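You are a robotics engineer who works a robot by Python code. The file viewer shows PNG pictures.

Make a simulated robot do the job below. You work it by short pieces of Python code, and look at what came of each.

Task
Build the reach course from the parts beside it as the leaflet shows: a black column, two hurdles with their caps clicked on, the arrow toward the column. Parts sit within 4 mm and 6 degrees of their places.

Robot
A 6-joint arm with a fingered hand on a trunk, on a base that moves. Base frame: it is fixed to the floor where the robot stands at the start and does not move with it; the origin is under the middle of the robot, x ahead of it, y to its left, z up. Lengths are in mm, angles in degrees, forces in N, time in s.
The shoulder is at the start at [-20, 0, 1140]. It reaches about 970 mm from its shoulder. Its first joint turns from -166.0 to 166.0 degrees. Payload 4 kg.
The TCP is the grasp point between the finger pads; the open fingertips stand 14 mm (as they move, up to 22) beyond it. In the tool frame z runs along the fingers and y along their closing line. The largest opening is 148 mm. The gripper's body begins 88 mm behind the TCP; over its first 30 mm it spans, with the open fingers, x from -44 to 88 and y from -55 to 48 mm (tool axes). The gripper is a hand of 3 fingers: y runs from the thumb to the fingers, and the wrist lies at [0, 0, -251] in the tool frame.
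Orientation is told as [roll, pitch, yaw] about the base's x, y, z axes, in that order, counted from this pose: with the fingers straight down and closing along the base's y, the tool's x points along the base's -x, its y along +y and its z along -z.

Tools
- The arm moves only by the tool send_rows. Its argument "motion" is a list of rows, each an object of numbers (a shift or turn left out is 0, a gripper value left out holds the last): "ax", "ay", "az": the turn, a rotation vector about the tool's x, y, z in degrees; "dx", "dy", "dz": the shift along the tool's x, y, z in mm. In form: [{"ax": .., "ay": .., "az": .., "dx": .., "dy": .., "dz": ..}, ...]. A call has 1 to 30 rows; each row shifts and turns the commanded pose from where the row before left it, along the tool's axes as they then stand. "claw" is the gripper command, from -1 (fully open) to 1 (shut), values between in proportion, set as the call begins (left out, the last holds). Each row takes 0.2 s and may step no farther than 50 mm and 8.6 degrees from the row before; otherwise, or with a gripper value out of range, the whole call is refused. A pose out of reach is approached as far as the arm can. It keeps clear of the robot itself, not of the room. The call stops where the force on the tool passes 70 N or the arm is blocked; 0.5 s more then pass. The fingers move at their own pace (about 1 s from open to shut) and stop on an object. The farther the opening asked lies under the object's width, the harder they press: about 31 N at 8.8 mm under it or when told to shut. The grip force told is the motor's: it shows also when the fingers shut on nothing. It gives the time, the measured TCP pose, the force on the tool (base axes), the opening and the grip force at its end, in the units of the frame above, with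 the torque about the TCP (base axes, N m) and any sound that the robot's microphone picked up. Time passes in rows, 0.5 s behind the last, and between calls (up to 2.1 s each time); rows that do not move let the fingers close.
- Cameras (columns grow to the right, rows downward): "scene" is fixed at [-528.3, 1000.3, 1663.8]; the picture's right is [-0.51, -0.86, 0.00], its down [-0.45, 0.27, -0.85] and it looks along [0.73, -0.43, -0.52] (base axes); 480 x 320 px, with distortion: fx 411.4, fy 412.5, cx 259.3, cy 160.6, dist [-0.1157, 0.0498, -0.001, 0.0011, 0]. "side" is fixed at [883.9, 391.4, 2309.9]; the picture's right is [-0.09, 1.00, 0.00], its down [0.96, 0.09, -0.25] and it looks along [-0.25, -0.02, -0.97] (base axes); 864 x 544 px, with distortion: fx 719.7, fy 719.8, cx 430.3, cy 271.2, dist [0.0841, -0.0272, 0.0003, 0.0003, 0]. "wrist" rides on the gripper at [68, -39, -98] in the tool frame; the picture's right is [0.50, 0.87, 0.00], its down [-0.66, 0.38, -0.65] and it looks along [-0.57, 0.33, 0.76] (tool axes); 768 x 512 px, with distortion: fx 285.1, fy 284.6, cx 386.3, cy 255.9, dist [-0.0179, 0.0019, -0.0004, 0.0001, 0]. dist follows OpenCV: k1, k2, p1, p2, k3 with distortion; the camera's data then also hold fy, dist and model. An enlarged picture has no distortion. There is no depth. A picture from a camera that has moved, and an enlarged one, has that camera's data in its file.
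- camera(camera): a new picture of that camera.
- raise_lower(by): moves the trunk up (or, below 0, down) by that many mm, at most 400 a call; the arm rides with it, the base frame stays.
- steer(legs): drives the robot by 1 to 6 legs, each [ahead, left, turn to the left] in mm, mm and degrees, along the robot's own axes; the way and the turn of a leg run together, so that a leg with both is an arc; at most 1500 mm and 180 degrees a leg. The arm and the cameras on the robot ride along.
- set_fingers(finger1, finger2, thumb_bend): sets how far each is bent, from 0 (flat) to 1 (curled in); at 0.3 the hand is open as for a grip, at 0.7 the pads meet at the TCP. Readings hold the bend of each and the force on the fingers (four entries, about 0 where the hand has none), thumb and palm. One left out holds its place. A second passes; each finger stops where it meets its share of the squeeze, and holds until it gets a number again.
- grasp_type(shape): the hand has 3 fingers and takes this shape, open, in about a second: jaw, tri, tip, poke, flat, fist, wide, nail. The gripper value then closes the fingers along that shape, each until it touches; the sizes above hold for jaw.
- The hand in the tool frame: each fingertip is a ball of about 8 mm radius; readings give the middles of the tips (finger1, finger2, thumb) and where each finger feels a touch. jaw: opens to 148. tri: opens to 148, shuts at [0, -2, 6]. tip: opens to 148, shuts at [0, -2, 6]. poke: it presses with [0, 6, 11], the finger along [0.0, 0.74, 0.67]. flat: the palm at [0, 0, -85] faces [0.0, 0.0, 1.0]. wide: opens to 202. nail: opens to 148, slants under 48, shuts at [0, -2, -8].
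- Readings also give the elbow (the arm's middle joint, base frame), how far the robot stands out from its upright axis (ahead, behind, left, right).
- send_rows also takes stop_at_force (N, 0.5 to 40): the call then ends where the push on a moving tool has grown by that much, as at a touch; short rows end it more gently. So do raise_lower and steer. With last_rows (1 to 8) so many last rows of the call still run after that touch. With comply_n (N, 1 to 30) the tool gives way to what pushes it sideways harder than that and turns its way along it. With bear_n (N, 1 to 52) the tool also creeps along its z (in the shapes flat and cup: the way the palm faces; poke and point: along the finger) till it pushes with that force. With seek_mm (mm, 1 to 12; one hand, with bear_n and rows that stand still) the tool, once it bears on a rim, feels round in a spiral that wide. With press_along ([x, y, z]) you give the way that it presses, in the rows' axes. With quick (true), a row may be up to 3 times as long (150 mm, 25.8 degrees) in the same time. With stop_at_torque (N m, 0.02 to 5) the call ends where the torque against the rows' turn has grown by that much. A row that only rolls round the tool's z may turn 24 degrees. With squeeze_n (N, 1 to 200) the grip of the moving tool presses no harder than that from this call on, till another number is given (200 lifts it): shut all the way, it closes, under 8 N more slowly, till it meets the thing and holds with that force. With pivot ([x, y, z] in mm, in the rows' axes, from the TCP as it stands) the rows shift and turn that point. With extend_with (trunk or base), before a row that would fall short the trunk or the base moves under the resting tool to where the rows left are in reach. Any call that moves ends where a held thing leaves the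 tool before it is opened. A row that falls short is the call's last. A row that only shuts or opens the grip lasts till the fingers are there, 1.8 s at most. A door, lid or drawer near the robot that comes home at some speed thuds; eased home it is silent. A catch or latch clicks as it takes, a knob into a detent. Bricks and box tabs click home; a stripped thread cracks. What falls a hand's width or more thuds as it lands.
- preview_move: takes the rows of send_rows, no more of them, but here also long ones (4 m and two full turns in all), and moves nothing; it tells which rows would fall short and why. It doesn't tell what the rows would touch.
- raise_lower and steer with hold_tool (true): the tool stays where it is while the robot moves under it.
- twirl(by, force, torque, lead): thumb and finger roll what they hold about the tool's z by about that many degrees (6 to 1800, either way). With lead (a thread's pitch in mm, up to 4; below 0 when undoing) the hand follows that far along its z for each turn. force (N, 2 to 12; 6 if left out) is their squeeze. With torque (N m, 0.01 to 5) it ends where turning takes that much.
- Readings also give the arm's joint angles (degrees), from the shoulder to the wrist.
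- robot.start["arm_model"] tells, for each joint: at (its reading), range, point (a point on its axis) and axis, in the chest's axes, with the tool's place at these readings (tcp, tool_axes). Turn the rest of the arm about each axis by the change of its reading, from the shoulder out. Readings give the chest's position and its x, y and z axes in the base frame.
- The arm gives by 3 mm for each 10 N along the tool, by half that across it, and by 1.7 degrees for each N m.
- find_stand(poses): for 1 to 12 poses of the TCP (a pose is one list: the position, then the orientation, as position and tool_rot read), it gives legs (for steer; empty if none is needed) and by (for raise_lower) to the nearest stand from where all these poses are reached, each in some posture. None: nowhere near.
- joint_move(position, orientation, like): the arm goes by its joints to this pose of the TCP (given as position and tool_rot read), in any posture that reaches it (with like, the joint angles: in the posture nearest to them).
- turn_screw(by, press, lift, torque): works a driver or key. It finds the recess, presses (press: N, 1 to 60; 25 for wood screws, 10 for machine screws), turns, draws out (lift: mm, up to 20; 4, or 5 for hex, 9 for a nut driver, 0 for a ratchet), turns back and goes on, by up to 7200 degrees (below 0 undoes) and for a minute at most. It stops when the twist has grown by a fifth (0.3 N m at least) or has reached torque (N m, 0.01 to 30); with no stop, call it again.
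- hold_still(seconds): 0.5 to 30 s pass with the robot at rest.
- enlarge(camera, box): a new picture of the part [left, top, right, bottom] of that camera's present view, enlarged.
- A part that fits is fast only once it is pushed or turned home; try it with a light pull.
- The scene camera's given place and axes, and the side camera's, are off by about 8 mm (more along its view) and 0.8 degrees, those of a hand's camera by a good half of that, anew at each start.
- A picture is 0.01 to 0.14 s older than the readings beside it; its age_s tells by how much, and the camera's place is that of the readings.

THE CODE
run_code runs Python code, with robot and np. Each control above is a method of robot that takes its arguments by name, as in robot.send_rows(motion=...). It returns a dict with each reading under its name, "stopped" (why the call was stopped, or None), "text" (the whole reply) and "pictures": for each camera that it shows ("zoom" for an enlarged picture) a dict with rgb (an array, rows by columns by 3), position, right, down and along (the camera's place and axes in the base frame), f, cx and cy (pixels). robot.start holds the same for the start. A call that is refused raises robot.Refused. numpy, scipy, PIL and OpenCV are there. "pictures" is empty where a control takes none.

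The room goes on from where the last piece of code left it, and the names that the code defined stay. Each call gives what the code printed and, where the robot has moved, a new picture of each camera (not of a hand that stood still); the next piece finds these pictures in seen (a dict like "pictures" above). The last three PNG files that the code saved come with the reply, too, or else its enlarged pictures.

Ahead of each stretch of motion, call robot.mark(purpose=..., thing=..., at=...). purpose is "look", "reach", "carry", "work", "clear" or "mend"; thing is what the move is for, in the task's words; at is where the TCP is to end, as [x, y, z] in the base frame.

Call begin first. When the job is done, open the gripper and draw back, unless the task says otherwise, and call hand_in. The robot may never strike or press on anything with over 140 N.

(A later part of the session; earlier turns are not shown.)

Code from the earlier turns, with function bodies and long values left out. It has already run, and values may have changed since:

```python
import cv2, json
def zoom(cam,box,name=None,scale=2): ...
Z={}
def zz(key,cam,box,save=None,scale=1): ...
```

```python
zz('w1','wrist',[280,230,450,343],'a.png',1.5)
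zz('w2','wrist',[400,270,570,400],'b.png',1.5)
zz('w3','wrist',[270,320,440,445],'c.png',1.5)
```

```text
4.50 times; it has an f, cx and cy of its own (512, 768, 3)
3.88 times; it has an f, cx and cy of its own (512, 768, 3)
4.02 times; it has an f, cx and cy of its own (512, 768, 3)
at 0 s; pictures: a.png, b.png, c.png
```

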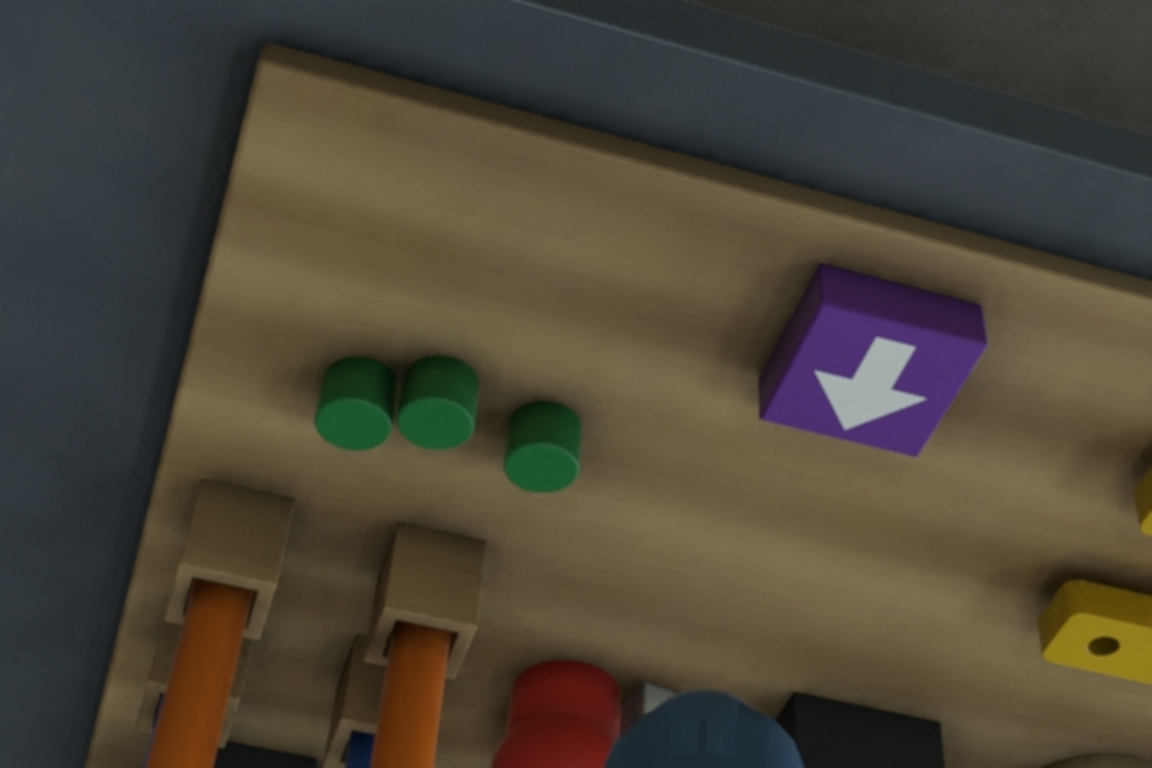

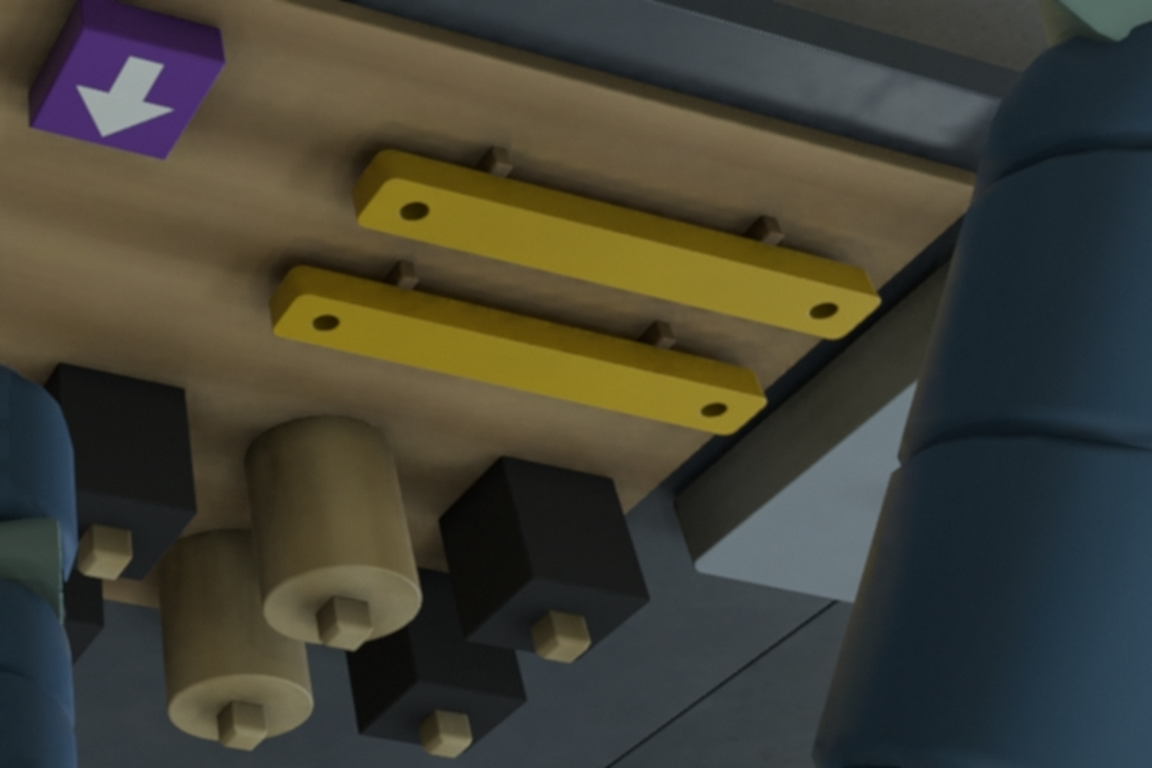

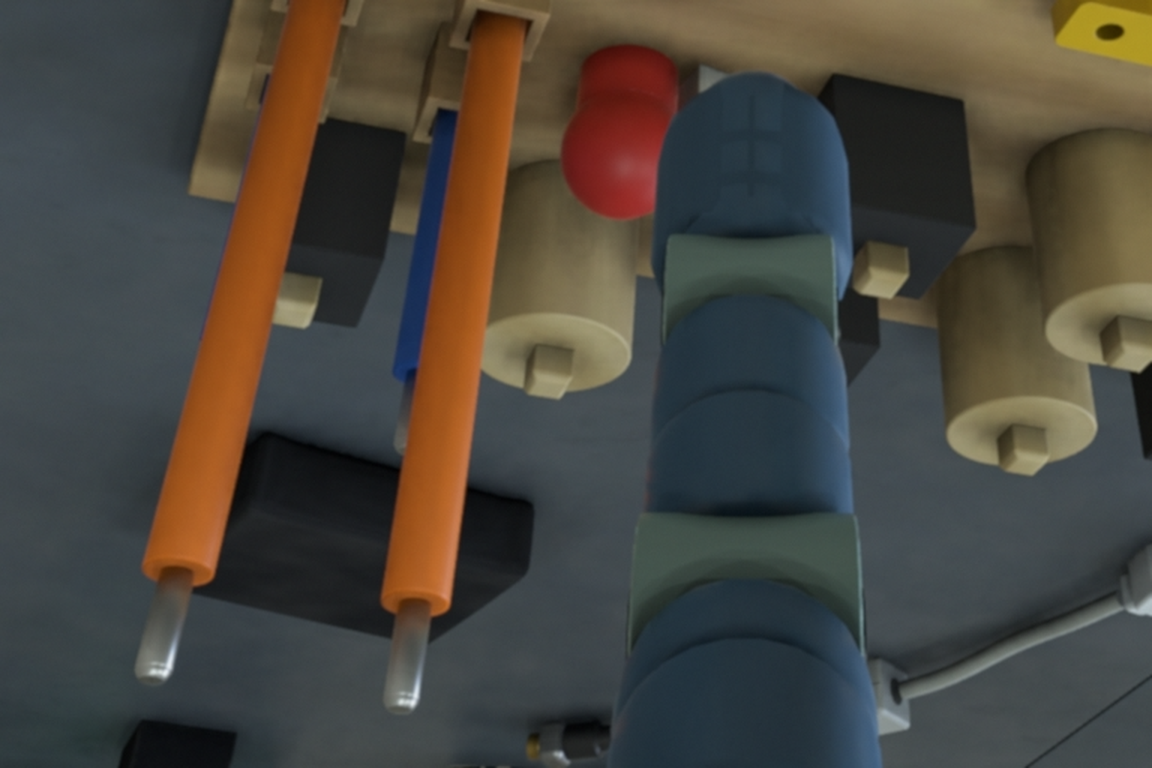

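```python
from scipy.spatial.transform import Rotation as Rot
from scipy.optimize import least_squares
np.set_printoptions(precision=2,suppress=True,linewidth=160)
R0=np.diag([-1.,1.,-1.])
def rpy2R(rpy): return Rot.from_euler('xyz',rpy,degrees=True).as_matrix()@R0
def R2rpy(R): return Rot.from_matrix(R@R0.T).as_euler('xyz',degrees=True)
def orth(M):
    U,_,V=np.linalg.svd(M); return U@V
def camR(z): return orth(np.array([z['right'],z['down'],z['along']]).T)
OBS=[]  # (key, name, u, v, sigma)
def addobs(key,s,d,sig=1.0):
    for n,(U,V) in d.items(): OBS.append((key,n,(U+.5)/s-.5,(V+.5)/s-.5,sig))
addobs('s1',1.5,dict(atip=(995.5,229),awL=(931,163),awR=(1057,151),atL=(970,95),atR=(1013,92),bNR=(334,95),capA=(501,446),capB=(585,408),capC=(713,426),o1=(88,580),o2=(356,553)))
addobs('s2',1.5,dict(b1=(98,226),b2=(353,200),capD=(569,506),ball=(738,213),tgt=(917,250),K1=(307,612),W1=(701,568),K2=(1098,157),K3=(1115,531)))
addobs('s3',1.5,dict(K2=(168,240),K3=(183,616),W2=(556,196),W3=(577,572),K4=(957,163),K5=(984,536),bFL=(1216,736)))
addobs('s4',1.5,dict(y1R=(303,347),y1L=(925,288),y2R=(314,591),y2L=(943,530),bNL=(1060,100)))
addobs('s5',1.5,dict(T00=(353,143),T01=(499,129),T11=(513,271),T10=(365,286),stud=(461,524),H1=(784.5,132),H2=(838,610),H3=(1139,98),H4=(1201,574.5)))
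addobs('s6',1.5,dict(H1=(270,229),H2=(321.5,686),H3=(609,196),H4=(669,652),A00=(777,339),A01=(918,325),A11=(938,463),A10=(795,477)))
addobs('c1',2.5,dict(o1=(771,43),o2=(667,85),b1=(618,211),b2=(515,256),capA=(818,654),capB=(798,681),capC=(724,700),capD=(347,514),ball=(396,573),K1=(391,343),W1=(222,389),K2=(220,576),K3=(41,489),bNR=(1117,756)))
addobs('c2',2.5,dict(K1=(1013,27),W1=(862,68),K3=(700,157),K2=(861,235),W3=(531,205),W2=(692,287),K5=(350,303),K4=(510,391),y2R=(980,469),y2L=(685,616),y1R=(1107,535),y1L=(812,689),stud=(379,679),bFL=(181,445)))
addobs('c3',2.5,dict(H1=(804.5,392.5),H2=(558,222),H3=(577,514),H4=(334,328),T00=(1071,270),T10=(992,222),T11=(913,264),T01=(990,314),A00=(384,499),A10=(313,441),A11=(211,491),A01=(281,551),stud=(820,135)))
addobs('w1',1.5,dict(atip=(846,430),awL=(814,370),awR=(927,398),atL=(877,336),atR=(915,346),capA=(353,423),capB=(436,423),capC=(541,467),y2R=(1104,646)))
addobs('w2',1.5,dict(y1R=(414,211),y1L=(823,311),y2R=(326,323),y2L=(714,410),K2=(102,568),W2=(347,636),W3=(243,738),K4=(563,648),K5=(448,745)),1.5)
addobs('w3',1.5,dict(o1=(152,677),o2=(401,706),W1=(546,386)),2)
for k,z in Z.items():
    z['cam']={'s':'side','c':'scene','w':'wrist'}[k[0]]
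    print(k,z['position'],z['right'],z['along'],z['f'],z['cx'],z['cy'])
CAL={c:np.zeros(6) for c in('side','scene','wrist')}
def campose(z,cal=None):
    c=(cal or CAL)[z['cam']]
    R=camR(z)
    return np.array(z['position'])+R@c[:3], R@Rot.from_rotvec(np.radians(c[3:])).as_matrix()
def proj(z,P,cal=None):
    p,R=campose(z,cal); q=(np.asarray(P,float)-p)@R
    x=q[...,0]/q[...,2]; y=q[...,1]/q[...,2]
    if 'dist' in z:
        k1,k2,p1,p2,k3=z['dist']; r2=x*x+y*y; a=1+k1*r2+k2*r2*r2
        x,y=x*a+2*p1*x*y+p2*(r2+2*x*x), y*a+p1*(r2+2*y*y)+2*p2*x*y
    return np.stack([z['f']*x+z['cx'],z.get('fy',z['f'])*y+z['cy']],-1)
def ray(z,u,v,cal=None):
    p,R=campose(z,cal)
    if 'dist' in z:
        K=np.array([[z['f'],0,z['cx']],[0,z['fy'],z['cy']],[0,0,1]])
        x,y=cv2.undistortPoints(np.array([[[u,v]]],float),K,np.array(z['dist'])).ravel()
    else: x,y=(u-z['cx'])/z['f'],(v-z['cy'])/z['f']
    d=R@np.array([x,y,1.]); return p,d/np.linalg.norm(d)
def onz(z,U,V,h,s=1):
    p,d=ray(z,(U+.5)/s-.5,(V+.5)/s-.5); return p+d*(h-p[2])/d[2]
def tri(rays):
    A=np.zeros((3,3));b=np.zeros(3)
    for p,d in rays:
        M=np.eye(3)-np.outer(d,d);A+=M;b+=M@p
    return np.linalg.solve(A,b)
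def BA(verbose=True):
    global PTS
    names=sorted({o[1] for o in OBS})
    names=[n for n in names if len({tuple(np.round(Z[o[0]]['position'])) for o in OBS if o[1]==n})>1]
    X0=np.array([tri([ray(Z[o[0]],o[2],o[3]) for o in OBS if o[1]==n]) for n in names])
    ix={n:i for i,n in enumerate(names)}
    ob=[o for o in OBS if o[1] in ix]
    keys=sorted({o[0] for o in ob})
    G={k:([ix[o[1]] for o in ob if o[0]==k],np.array([o[2:4] for o in ob if o[0]==k]),np.array([o[4] for o in ob if o[0]==k])) for k in keys}
    groups=[['H1','H2','H3','H4','T00','T01','T10','T11','A00','A01','A10','A11'],['K1','K2','K3','K4','K5'],['capA','capB','capC','capD'],['y1R','y1L','y2R','y2L'],['W1','W2','W3'],['bNR','bFL']]
    cams=['side','scene','wrist']
    sg=np.array([[5,5,8,.5,.5,.5],[5,5,8,.5,.5,.5],[3,3,4,.3,.3,.3]])
    def f(x):
        cal={c:x[6*i:6*i+6] for i,c in enumerate(cams)};X=x[18:].reshape(-1,3)
        r=[(x[:18].reshape(3,6)/sg).ravel()]
        for k in keys:
            i,uv,s=G[k]; r.append(((proj(Z[k],X[i],cal)-uv)/s[:,None]).ravel())
        for g in groups:
            zs=X[[ix[n] for n in g if n in ix],2]; r.append((zs-zs.mean())/0.1)
        return np.concatenate(r)
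    s=least_squares(f,np.concatenate([CAL[c] for c in cams]+[X0.ravel()]),loss='soft_l1',f_scale=2)
    for i,c in enumerate(cams): CAL[c]=s.x[6*i:6*i+6]
    PTS={n:s.x[18:].reshape(-1,3)[i] for n,i in ix.items()}
    C=np.linalg.inv(s.jac.T@s.jac); sd=np.sqrt(np.diag(C))
    print(CAL,'rms',np.sqrt(np.mean(s.fun**2)))
    if verbose:
        for n in names: print(n,PTS[n],sd[18:].reshape(-1,3)[ix[n]])
    for o in ob:
        e=proj(Z[o[0]],PTS[o[1]])-o[2:4]
        if np.linalg.norm(e)>2.5*o[4]: print('res',o[0],o[1],e)
BA()
```

```text
s1 [ 883.9  391.4 2309.9] [-0.09  1.    0.  ] [-0.25 -0.02 -0.97] 4339.5 1823.8 7.2
s2 [ 883.9  391.4 2309.9] [-0.09  1.    0.  ] [-0.25 -0.02 -0.97] 4328.0 1730.0 -437.6
s3 [ 883.9  391.4 2309.9] [-0.09  1.    0.  ] [-0.25 -0.02 -0.97] 4328.0 1109.3 -381.2
s4 [ 883.9  391.4 2309.9] [-0.09  1.    0.  ] [-0.25 -0.02 -0.97] 4324.2 1079.9 127.0
s5 [ 883.9  391.4 2309.9] [-0.09  1.    0.  ] [-0.25 -0.02 -0.97] 3409.8 400.2 147.6
s6 [ 883.9  391.4 2309.9] [-0.09  1.    0.  ] [-0.25 -0.02 -0.97] 3266.2 62.5 209.3
c1 [-528.3 1000.3 1663.8] [-0.51 -0.86  0.  ] [ 0.73 -0.43 -0.52] 2102.3 -150.2 374.0
c2 [-528.3 1000.3 1663.8] [-0.51 -0.86  0.  ] [ 0.73 -0.43 -0.52] 1878.6 131.2 221.9
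c3 [-528.3 1000.3 1663.8] [-0.51 -0.86  0.  ] [ 0.73 -0.43 -0.52] 1505.8 311.7 14.5
w1 [ 277.2 -263.3 1117.3] [-0.5   0.87  0.  ] [ 0.57  0.33 -0.76] 1282.9 480.3 117.3
w2 [ 277.2 -263.3 1117.3] [-0.5   0.87  0.  ] [ 0.57  0.33 -0.76] 1105.6 -3.1 -55.0
w3 [ 277.2 -263.3 1117.3] [-0.5   0.87  0.  ] [ 0.57  0.33 -0.76] 1146.6 511.6 -258.8
{'side': array([ 0.69,  1.13, -2.41,  0.27,  0.13,  0.12]), 'scene': array([-2.03,  2.5 ,  8.02, -0.32, -0.1 , -0.18]), 'wrist': array([-0.02, -0.34, -3.22,  0.28,  0.08, -0.24])} rms 0.27147413549432275
A00 [477.39 578.   793.13] [3.61 3.67 3.8 ]
A01 [468.77 622.7  793.13] [3.67 3.79 3.8 ]
A10 [522.07 586.12 793.12] [3.64 3.74 3.8 ]
A11 [513.46 631.06 793.13] [3.69 3.86 3.8 ]
H1 [455.31 413.39 793.13] [3.43 3.24 3.8 ]
H2 [602.71 441.41 793.13] [3.54 3.45 3.8 ]
H3 [434.57 521.53 793.13] [3.53 3.47 3.8 ]
H4 [582.13 549.61 793.13] [3.61 3.69 3.8 ]
K1 [ 837.39 -123.53  833.65] [3.92 3.36 3.87]
K2 [720.48  37.68 833.66] [3.59 3.08 3.87]
K3 [803.61  53.69 833.66] [3.75 3.21 3.87]
K4 [686.63 214.69 833.64] [3.51 3.14 3.87]
K5 [769.96 230.67 833.66] [3.67 3.28 3.87]
T00 [470.64 281.26 793.13] [3.36 3.03 3.8 ]
T01 [462.11 325.57 793.13] [3.38 3.09 3.8 ]
T10 [515.42 289.52 793.12] [3.39 3.08 3.8 ]
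T11 [506.58 333.98 793.12] [3.41 3.15 3.8 ]
W1 [820.41 -34.57 843.53] [3.82 3.25 3.87]
W2 [703.5  126.28 843.52] [3.53 3.08 3.87]
W3 [786.77 142.1  843.53] [3.69 3.22 3.88]
atL [546.24 -62.86 787.87] [3.42 2.9  3.87]
atR [544.57 -52.74 787.69] [3.41 2.89 3.87]
atip [578.5  -51.35 788.31] [3.46 2.93 3.89]
awL [563.92 -69.68 787.97] [3.45 2.92 3.88]
awR [558.22 -39.86 788.03] [3.42 2.9  3.87]
b1 [ 762.74 -157.78  906.41] [3.72 3.21 3.85]
b2 [ 752.23 -104.17  905.7 ] [3.65 3.14 3.82]
bFL [806.05 282.89 770.99] [3.83 3.46 4.04]
bNR [ 556.39 -222.23  770.99] [3.6  3.14 4.04]
ball [737.5  -50.93 803.5 ] [3.7  3.16 4.05]
capA [ 641.11 -160.7   786.96] [3.63 3.07 3.92]
capB [ 630.27 -142.38  786.96] [3.59 3.04 3.92]
capC [ 631.94 -111.38  786.96] [3.57 3.02 3.92]
capD [806.56 -83.82 786.97] [3.88 3.28 3.92]
o1 [ 708.31 -168.39  985.53] [3.56 3.06 3.52]
o2 [ 697.81 -114.48  985.56] [3.49 3.   3.51]
stud [588.96 326.42 804.8 ] [3.45 3.2  3.86]
y1L [527.61 194.53 792.14] [3.35 2.95 3.85]
y1R [555.55  47.18 792.14] [3.39 2.9  3.85]
y2L [586.41 205.8  792.15] [3.42 3.03 3.85]
y2R [614.51  58.34 792.15] [3.46 2.96 3.85]
at 0 s; pictures: none, as the robot has not moved
```

```python
zz('sh','side',[50,80,194,195],'a.png',1.5)
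zz('ch','scene',[385,50,475,130],'b.png',2.5)
zz('ca','scene',[300,0,480,320],'c.png',3)
for k in('sh','ch','ca'): Z[k]['cam']={'s':'side','c':'scene','w':'wrist'}[k[0]]
S=robot.start
p=np.array(S['position']);R=rpy2R(S['tool_rot'])
for t in S['fingertips']:
    P=p+R@np.array(t); print(P,(proj(Z['sh'],P)+.5)*1.5-.5,(proj(Z['ch'],P)+.5)*2.5-.5)
```

```text
4.77 times; it has an f, cx and cy of its own (544, 864, 3)
3.84 times; it has an f, cx and cy of its own (320, 480, 3)
0.96 times; it has an f, cx and cy of its own (320, 480, 3)
[ 273.98 -182.99 1012.7 ] [930.96 230.55] [617.86 743.55]
[ 416.18 -182.63 1012.75] [836.41 710.2 ] [317.27 601.21]
[ 345.87 -306.31 1013.14] [436.54 431.83] [681.14 598.83]
at 0 s; pictures: a.png, b.png, c.png
```

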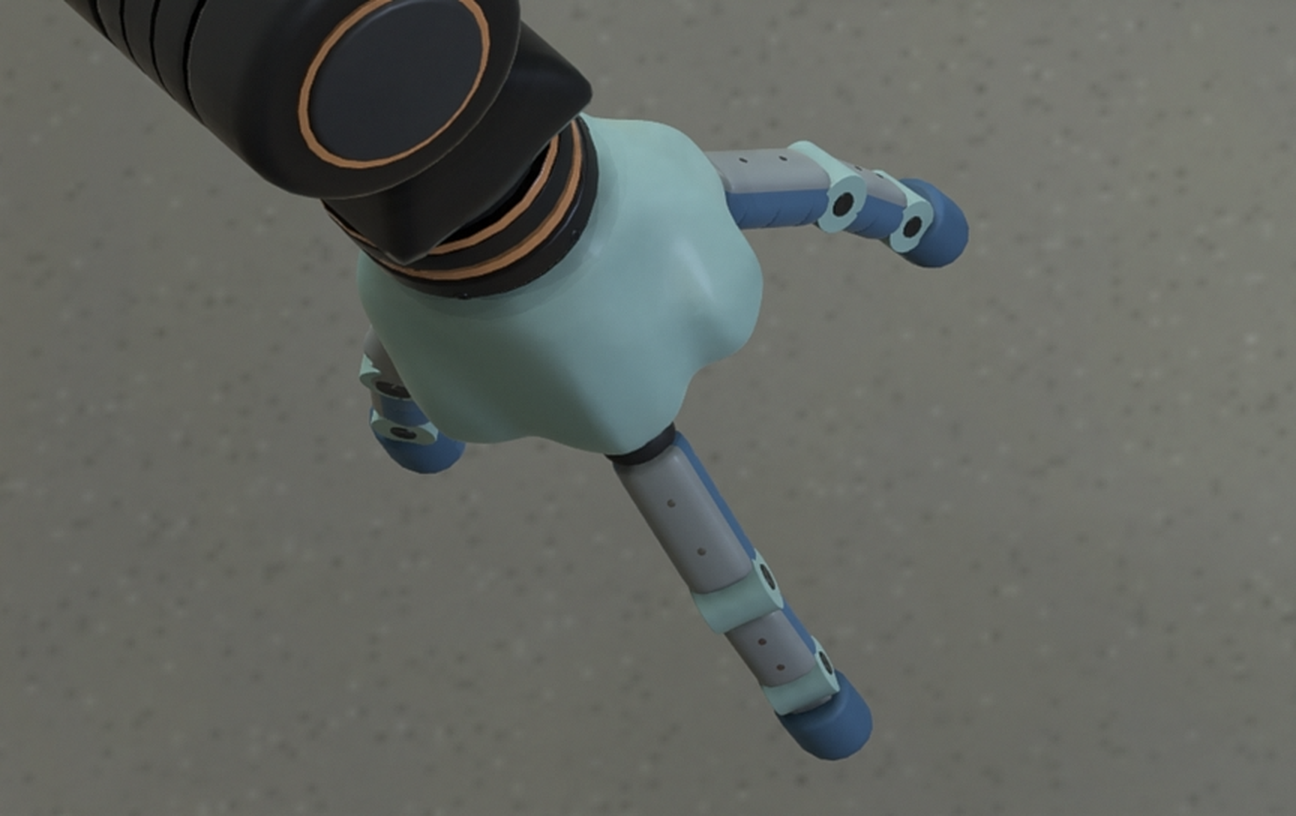

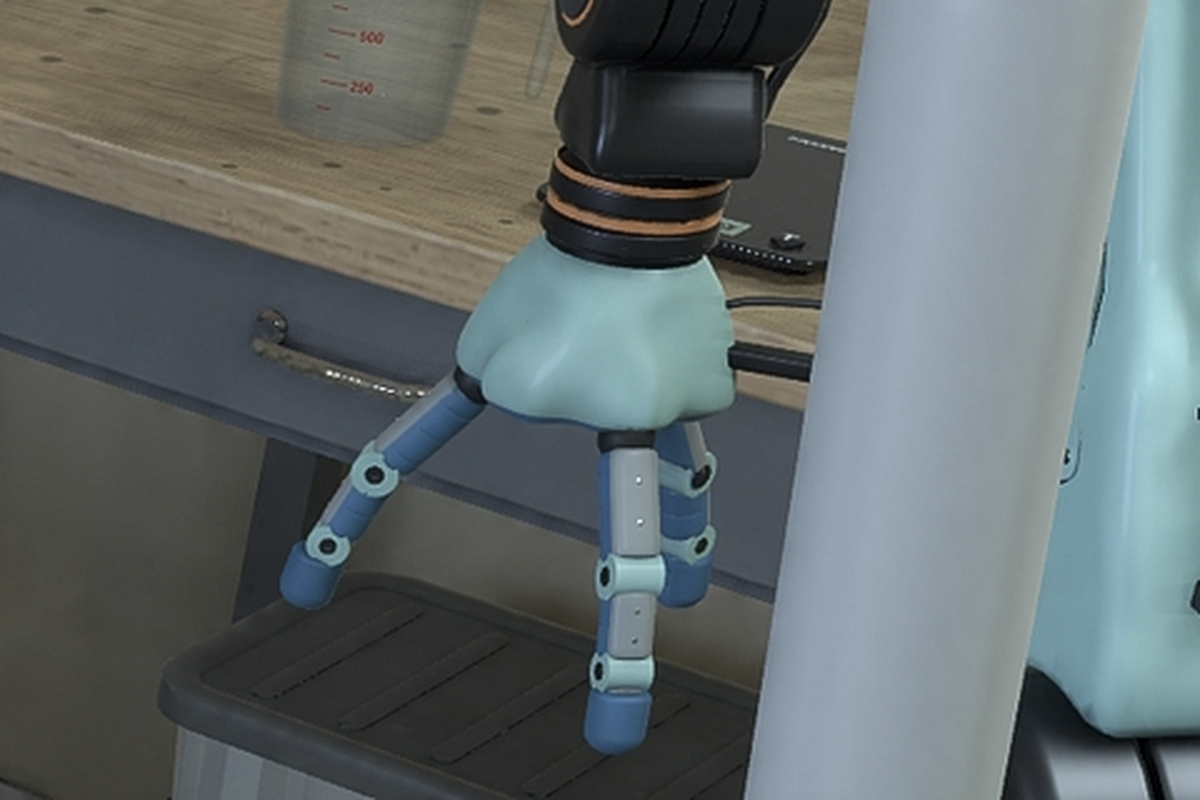

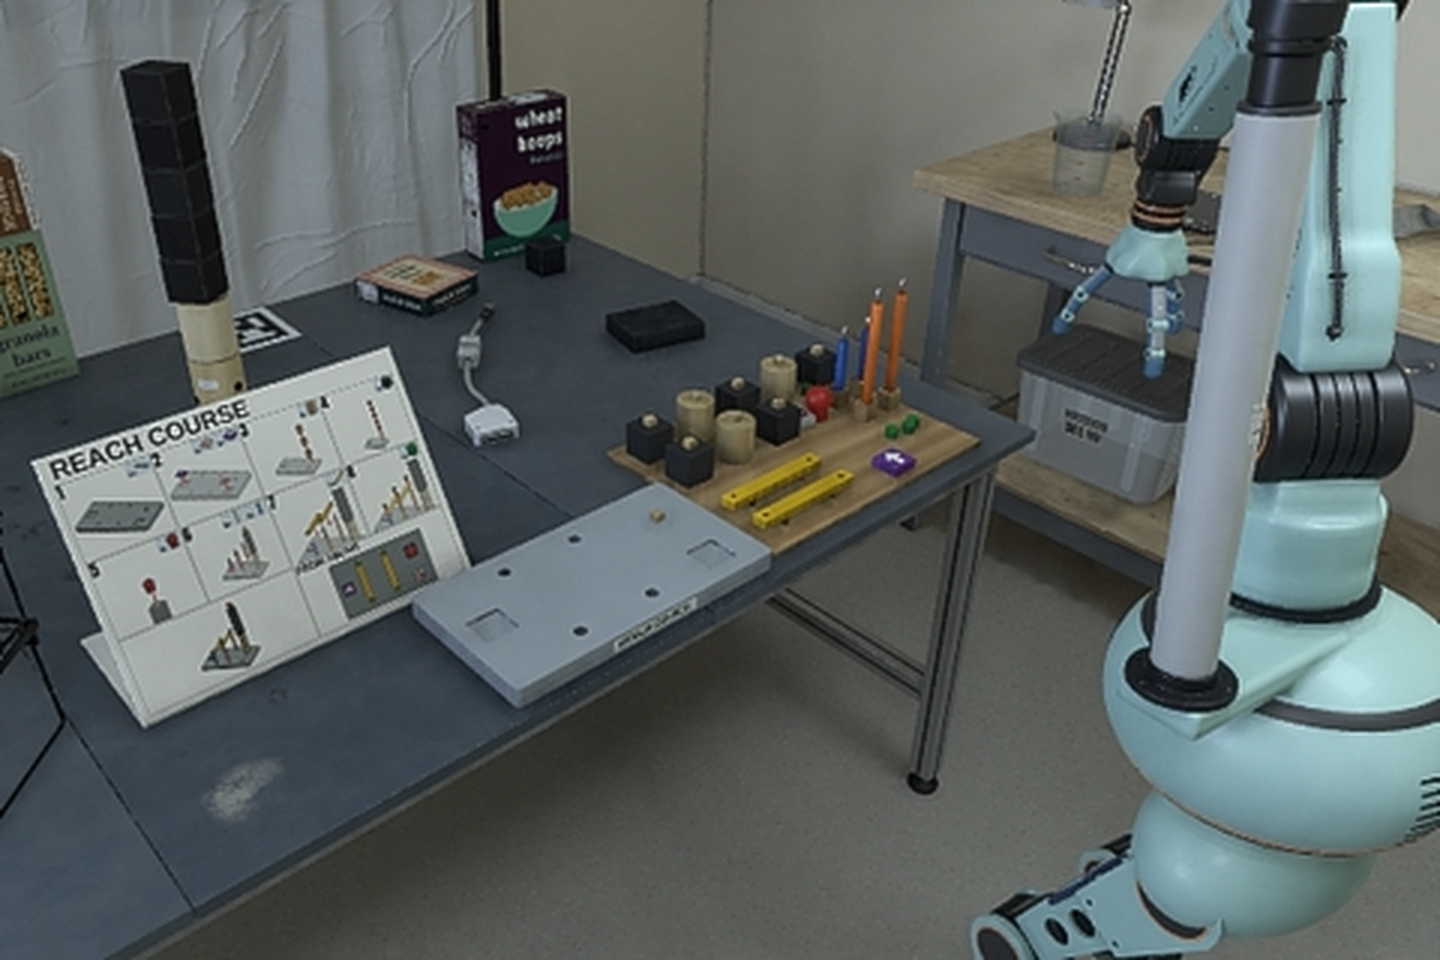

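```python
def zz(key,cam,box,save=None,scale=1):
    z=zoom(cam,box,save,scale); z['cam']=cam; Z[key]=z; return z
zz('wf1','wrist',[70,120,310,300],'a.png',1.25)
zz('wf2','wrist',[490,120,730,300],'b.png',1.25)
zz('wf3','wrist',[320,320,448,405],'c.png',1.25)
for t in S['fingertips']:
    P=p+R@np.array(t); print(P,[(proj(Z[k],P)+.5)*1.25-.5 for k in('wf1','wf2','wf3')])
```

```text
2.78 times; it has an f, cx and cy of its own (512, 768, 3)
2.77 times; it has an f, cx and cy of its own (512, 768, 3)
5.96 times; it has an f, cx and cy of its own (512, 768, 3)
[ 273.98 -182.99 1012.7 ] [array([1832.65,  121.69]), array([345.82, 122.45]), array([ 1907.75, -1253.5 ])]
[ 416.18 -182.63 1012.75] [array([1174.01,  770.22]), array([-310.99,  769.17]), array([495.67, 136.91])]
[ 345.87 -306.31 1013.14] [array([511.6 , 122.75]), array([-971.56,  123.5 ]), array([ -924.5 , -1251.23])]
at 0 s; pictures: a.png, b.png, c.png
```

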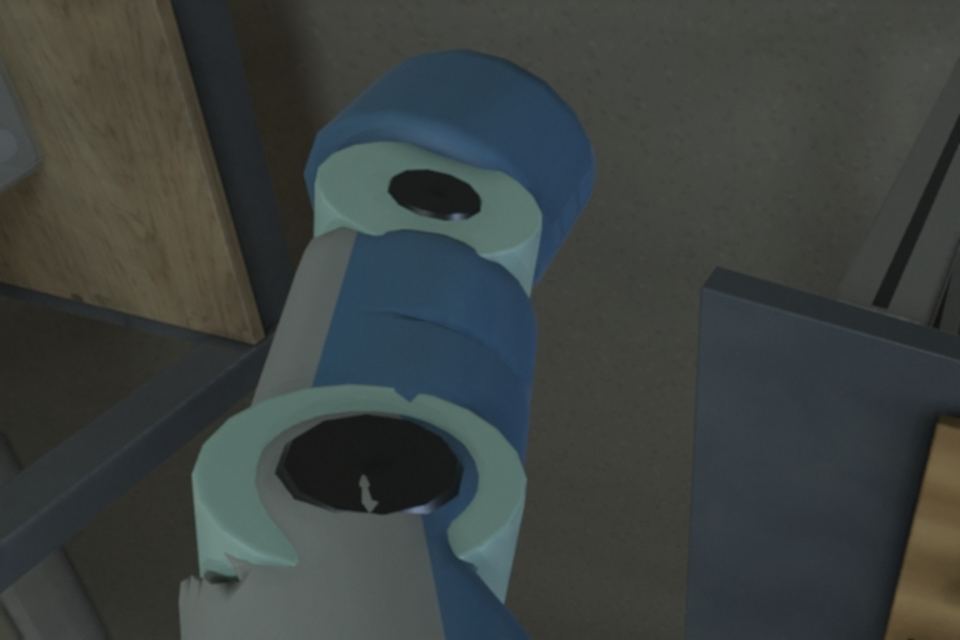

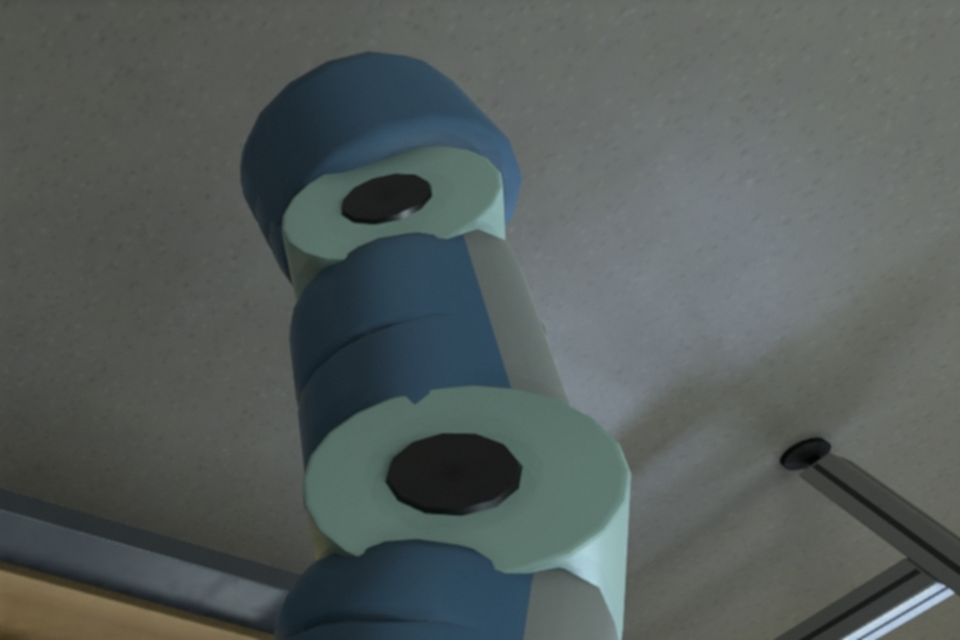

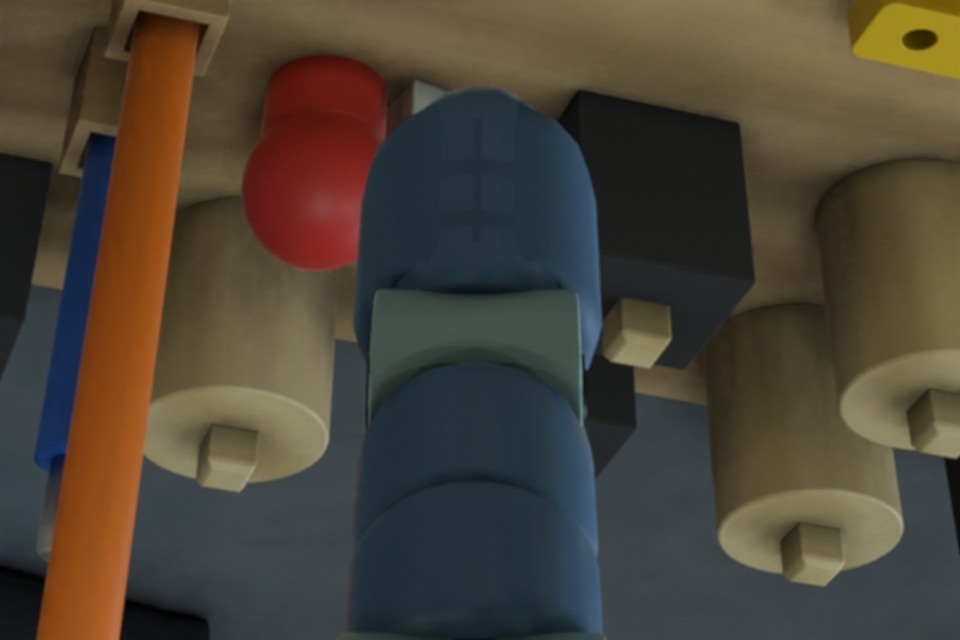

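```python
def P_(k,U,V,h,s): return onz(Z[k],U,V,h,s)
zt=787.9
T=[P_('s2',*q,zt,1.5) for q in[(842,148),(809,334),(996,353),(1002,165)]]
print('target',np.array(T),P_('s2',917,250,zt,1.5))
print([np.linalg.norm(T[i]-T[i+1]) for i in(0,1)], np.degrees(np.arctan2(*(T[1]-T[0])[[1,0]])),np.degrees(np.arctan2(*(T[2]-T[1])[[1,0]])))
A=[P_('s1',*q,zt,1.5) for q in[(901,79),(906,255),(1089,237),(1085,62)]]
print('arrow',np.array(A),np.mean(A,0),[np.linalg.norm(A[i]-A[(i+1)%4]) for i in range(4)],np.degrees(np.arctan2(*(A[1]-A[0])[[1,0]])))
# cube K4 corners by triangulation
def T2(*o): return tri([ray(Z[k],(U+.5)/s-.5,(V+.5)/s-.5) for k,s,U,V in o])
c=[T2(('s3',1.5,848,75),('c2',2.5,607,424)),T2(('s3',1.5,1060,55),('c2',2.5,506,472)),T2(('s3',1.5,1076,264),('c2',2.5,410,416))]
print('cube',np.array(c),np.linalg.norm(c[0]-c[1]),np.linalg.norm(c[2]-c[1]))
print('cube bottom',T2(('s3',1.5,1095,294),('c2',2.5,410,536)))
print('stud base',[P_('s3',*q,822,1.5) for q in[(928,204),(995,198)]])
print('cyl',P_('s3',443,203,832,1.5),P_('s3',686,203,832,1.5))
print('ball',P_('s2',645,213,803.5,1.5),P_('s2',830,213,803.5,1.5))
print('holder',T2(('s1',1.5,687,632),('c1',2.5,613,597)),T2(('s1',1.5,689,741),('c1',2.5,555,580)))
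print('post shoulder',T2(('s1',1.5,391,573),('c1',2.5,659,146)),T2(('s2',1.5,386,214),('c1',2.5,509,313)))
print('pocket floor',T2(('s6',1.5,912,333),('c3',2.5,281,563)), 'plate bottom',P_('c3',381,757,765,2.5),P_('c3',378,697,793.1,2.5))
zz('cp','scene',[190,180,270,233],'a.png',2.5)
zz('cl','scene',[140,140,175,175],'b.png',2.5)
zz('cl2','scene',[105,160,145,200],'c.png',2.5)
```

```text
target [[718.75 -33.56 787.9 ]
 [762.44 -34.4  787.9 ]
 [762.91   9.69 787.9 ]
 [719.36   4.47 787.9 ]] [740.85 -12.33 787.9 ]
[np.float64(43.69650080565193), np.float64(44.09359197944119)] -1.0980876637417432 89.3839795968531
arrow [[543.84 -80.09 787.9 ]
 [586.75 -71.94 787.9 ]
 [578.46 -28.97 787.9 ]
 [535.68 -36.55 787.9 ]] [561.19 -54.39 787.9 ] [np.float64(43.68088386145425), np.float64(43.764088487026), np.float64(43.445786221278205), np.float64(44.30498949425808)] 10.756718686689466
cube [[667.04 185.89 821.77]
 [657.88 234.01 821.11]
 [705.97 243.55 822.41]] 48.988497415703286 49.04070437227155
cube bottom [706.32 243.32 772.12]
stud base [array([695.11, 207.82, 822.  ]), array([692.36, 223.01, 822.  ])]
cyl [706.04  98.7  832.  ] [701.09 153.97 832.  ]
ball [739.47 -72.32 803.5 ] [735.65 -29.6  803.5 ]
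holder [ 683.7  -103.39  804.91] [708.77 -99.35 801.27]
post shoulder [ 698.32 -114.62  964.08] [ 752.56 -104.08  884.08]
pocket floor [470.   622.23 786.99] plate bottom [382.9  625.62 765.  ] [381.76 625.61 793.1 ]
5.96 times; it has an f, cx and cy of its own (320, 480, 3)
9.07 times; it has an f, cx and cy of its own (320, 480, 3)
7.88 times; it has an f, cx and cy of its own (320, 480, 3)
at 0 s; pictures: a.png, b.png, c.png
```

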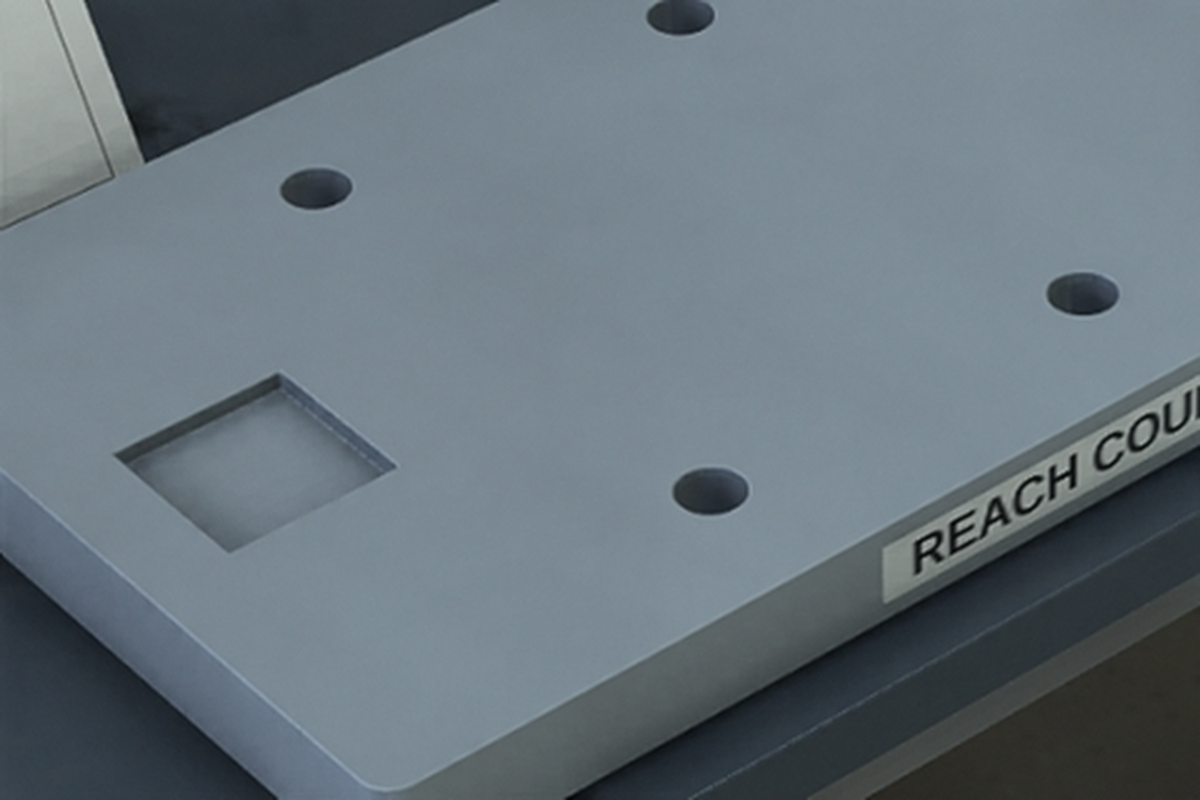

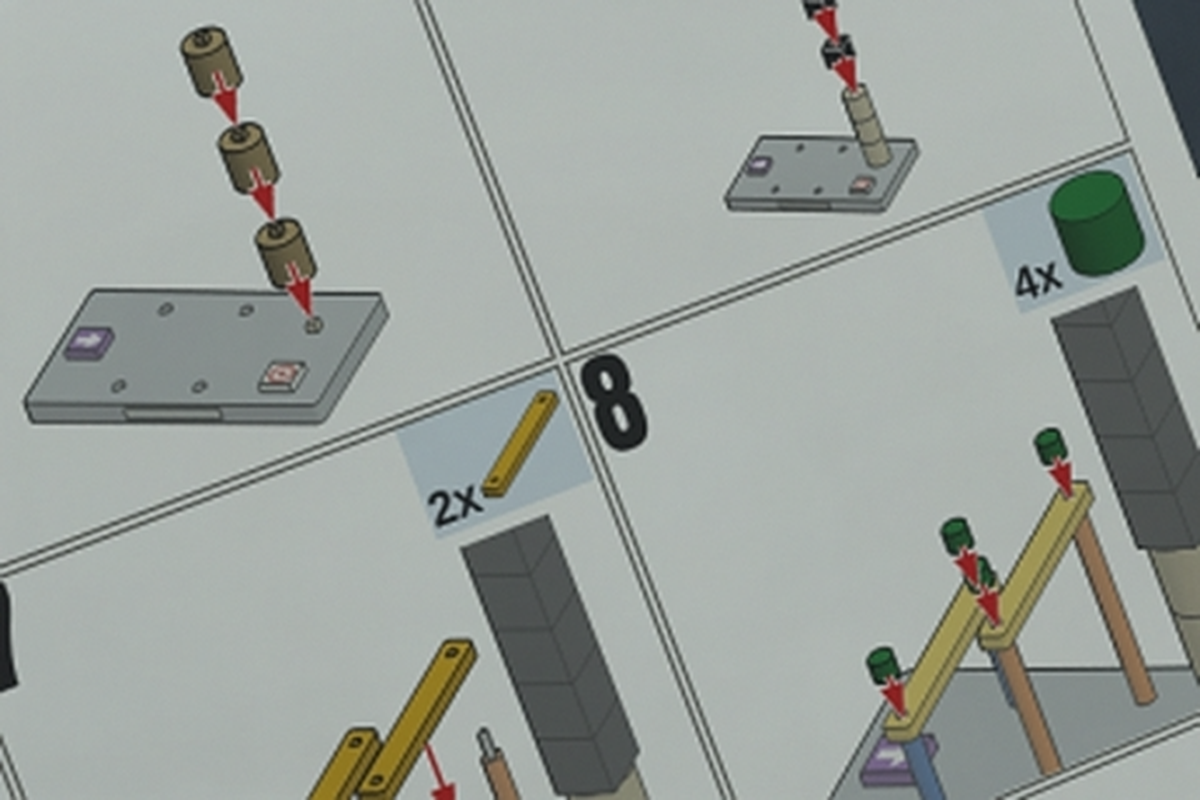

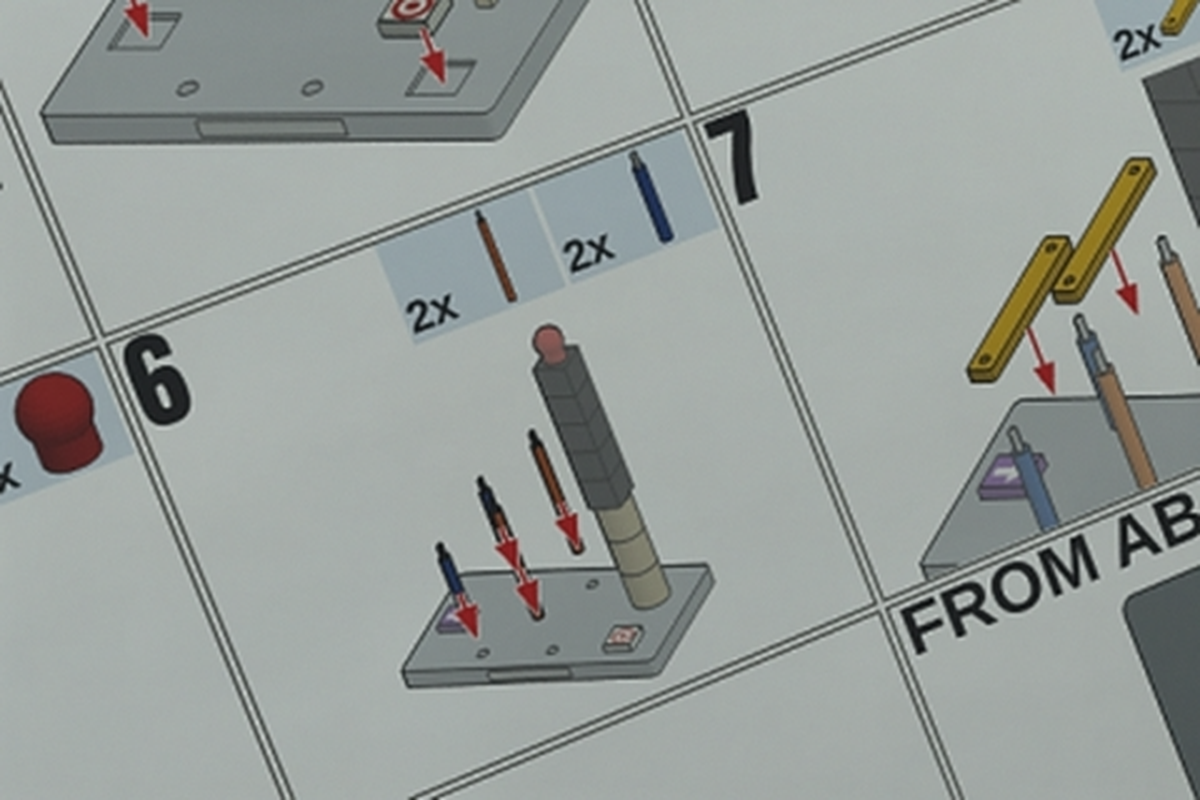

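```python
poses=[[837,-123,805,0,0,10],[820,-35,815,0,0,10],[770,231,805,0,0,10],[708,-168,1020,0,0,10],[561,-54,790,0,0,10],[495,604,795,0,0,-80],[589,326,1290,0,0,10],[603,441,1020,0,0,10],[455,413,960,0,0,10],[435,521,880,0,0,10],[806,-84,785,0,0,10],[400,300,1020,0,0,10]]
r=robot.find_stand(poses=poses); print(r['text'])
r=robot.find_stand(poses=poses[:6]); print(r['text'])
# table edge and robot body
sd=robot.start['pictures']['side']; sd['cam']='side'; sc=robot.start['pictures']['scene']; sc['cam']='scene'
for q in[(115,272),(430,243),(720,215),(863,203)]: print(onz(sd,*q,765))
zz('sb','side',[180,0,460,230],'a.png',1.25)
```

```text
legs: [[300.0, 75.0, 0.0], [0.0, 0.0, 15.0]]
by: 0.0
legs: [[300.0, 75.0, 0.0]]
by: 0.0
[ 544.8  -328.22  765.  ]
[416.28 352.35 765.  ]
[293.7  993.48 765.  ]
[ 239.39 1301.84  765.  ]
2.39 times; it has an f, cx and cy of its own (544, 864, 3)
at 0 s; pictures: scene, wrist, side, a.png
```

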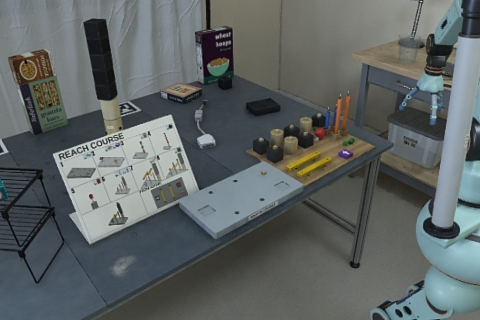

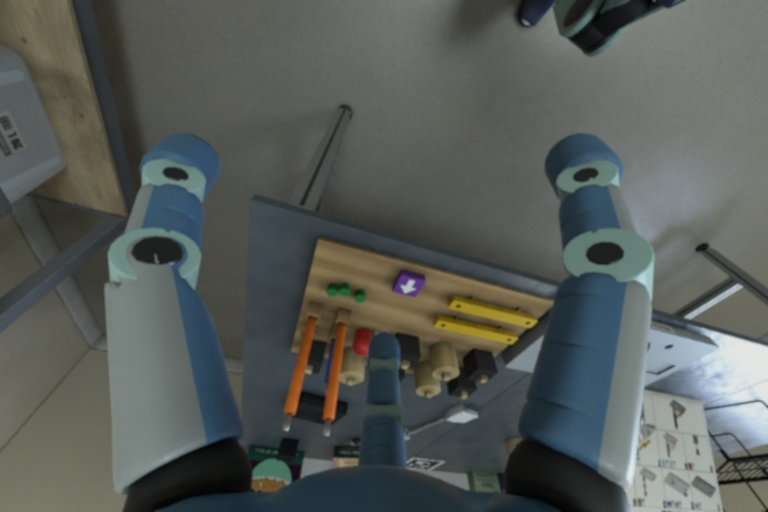

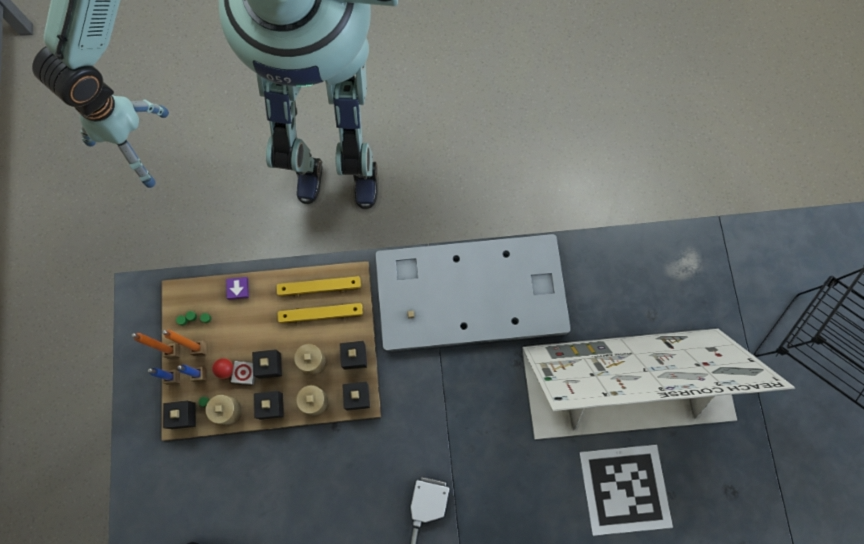

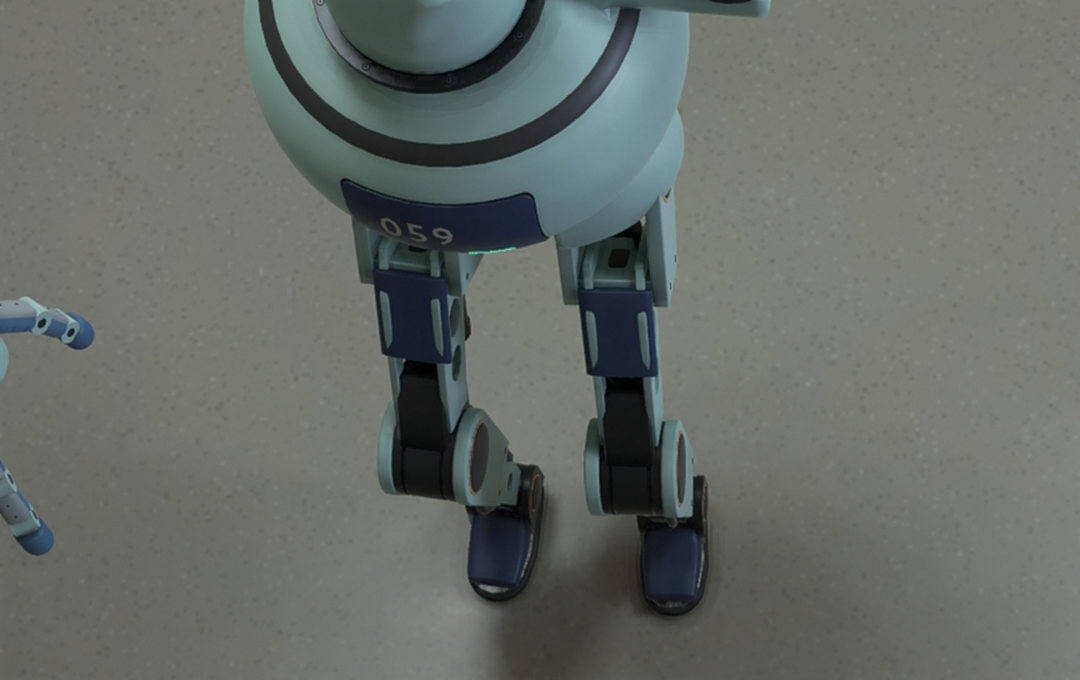

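```python
LOG=[]
def brief(r):
    global ST
    ST=r; LOG.append({k:v for k,v in r.items() if k not in('pictures',)})
    keys=['t','position','tool_rot','contact_force','ft_torque','grip_width','finger_force','bend','finger forces','fingertips']
    print('STOP:',r['stopped'],'|',' | '.join(f"{k} {np.round(r[k],2).tolist()}" for k in keys if k in r))
    known=('t:','position','tool_rot','contact_force','ft_torque','grip_width','finger_force','shape','bend','finger forces','fingertips','joint angles','elbow','trunk','robot x','stands','chest')
    for l in r['text'].split('\n'):
        if l and not l.startswith(known): print('   >',l)
    return r
robot.mark(purpose='reach',thing='arrow tile',at=[655,5,1019])
h=np.radians(15); d=Rot.from_euler('z',-h/2).apply([265,130,0])
r=robot.steer(legs=[[round(d[0]),round(d[1]),15]]); brief(r); print(r['text'])
```

```text
STOP: None | t 2.4 | position [651.8, -3.7, 1018.8] | tool_rot [0.0, 0.0, 14.5] | contact_force [-0.3, -0.1, -0.4] | ft_torque [0.02, 0.03, -0.01] | grip_width 147.6 | finger_force 0.0 | bend [0.3, 0.3, 0.3] | finger forces [0.0, 0.0, 0.1, 0.1, 0.1, 0.0] | fingertips [[71.4, 41.1, 6.1], [-70.8, 41.7, 6.3], [-0.7, -82.1, 6.0]]
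t: 2.4
position: [651.8, -3.7, 1018.8]
tool_rot: [0.0, 0.0, 14.5]
contact_force: [-0.3, -0.1, -0.4]
ft_torque: [0.02, 0.03, -0.01]
grip_width: 147.6
finger_force: 0.0
shape: jaw
bend: [0.3, 0.3, 0.3]
finger forces: [0.0, 0.0, 0.1, 0.1, 0.1, 0.0]
fingertips: [[71.4, 41.1, 6.1], [-70.8, 41.7, 6.3], [-0.7, -82.1, 6.0]]
joint angles: [32.8, 12.6, 0.0, 115.9, 5.0, 46.0, -126.2]
elbow: [394.5, 92.1, 1483.9]
trunk travel left (down, up): [-288.0, 29.0]
robot x, y, heading: [263.4, 130.7, 14.4]
stands out: [428.0, 267.0, 336.0, 315.0]
chest position: [214.1, 115.2, 1144.4]
chest axes: [[0.9617, 0.2481, -0.1164], [-0.2498, 0.9683, -0.0001], [0.1127, 0.0292, 0.9932]]
at 2 s; pictures: scene, wrist, side
```

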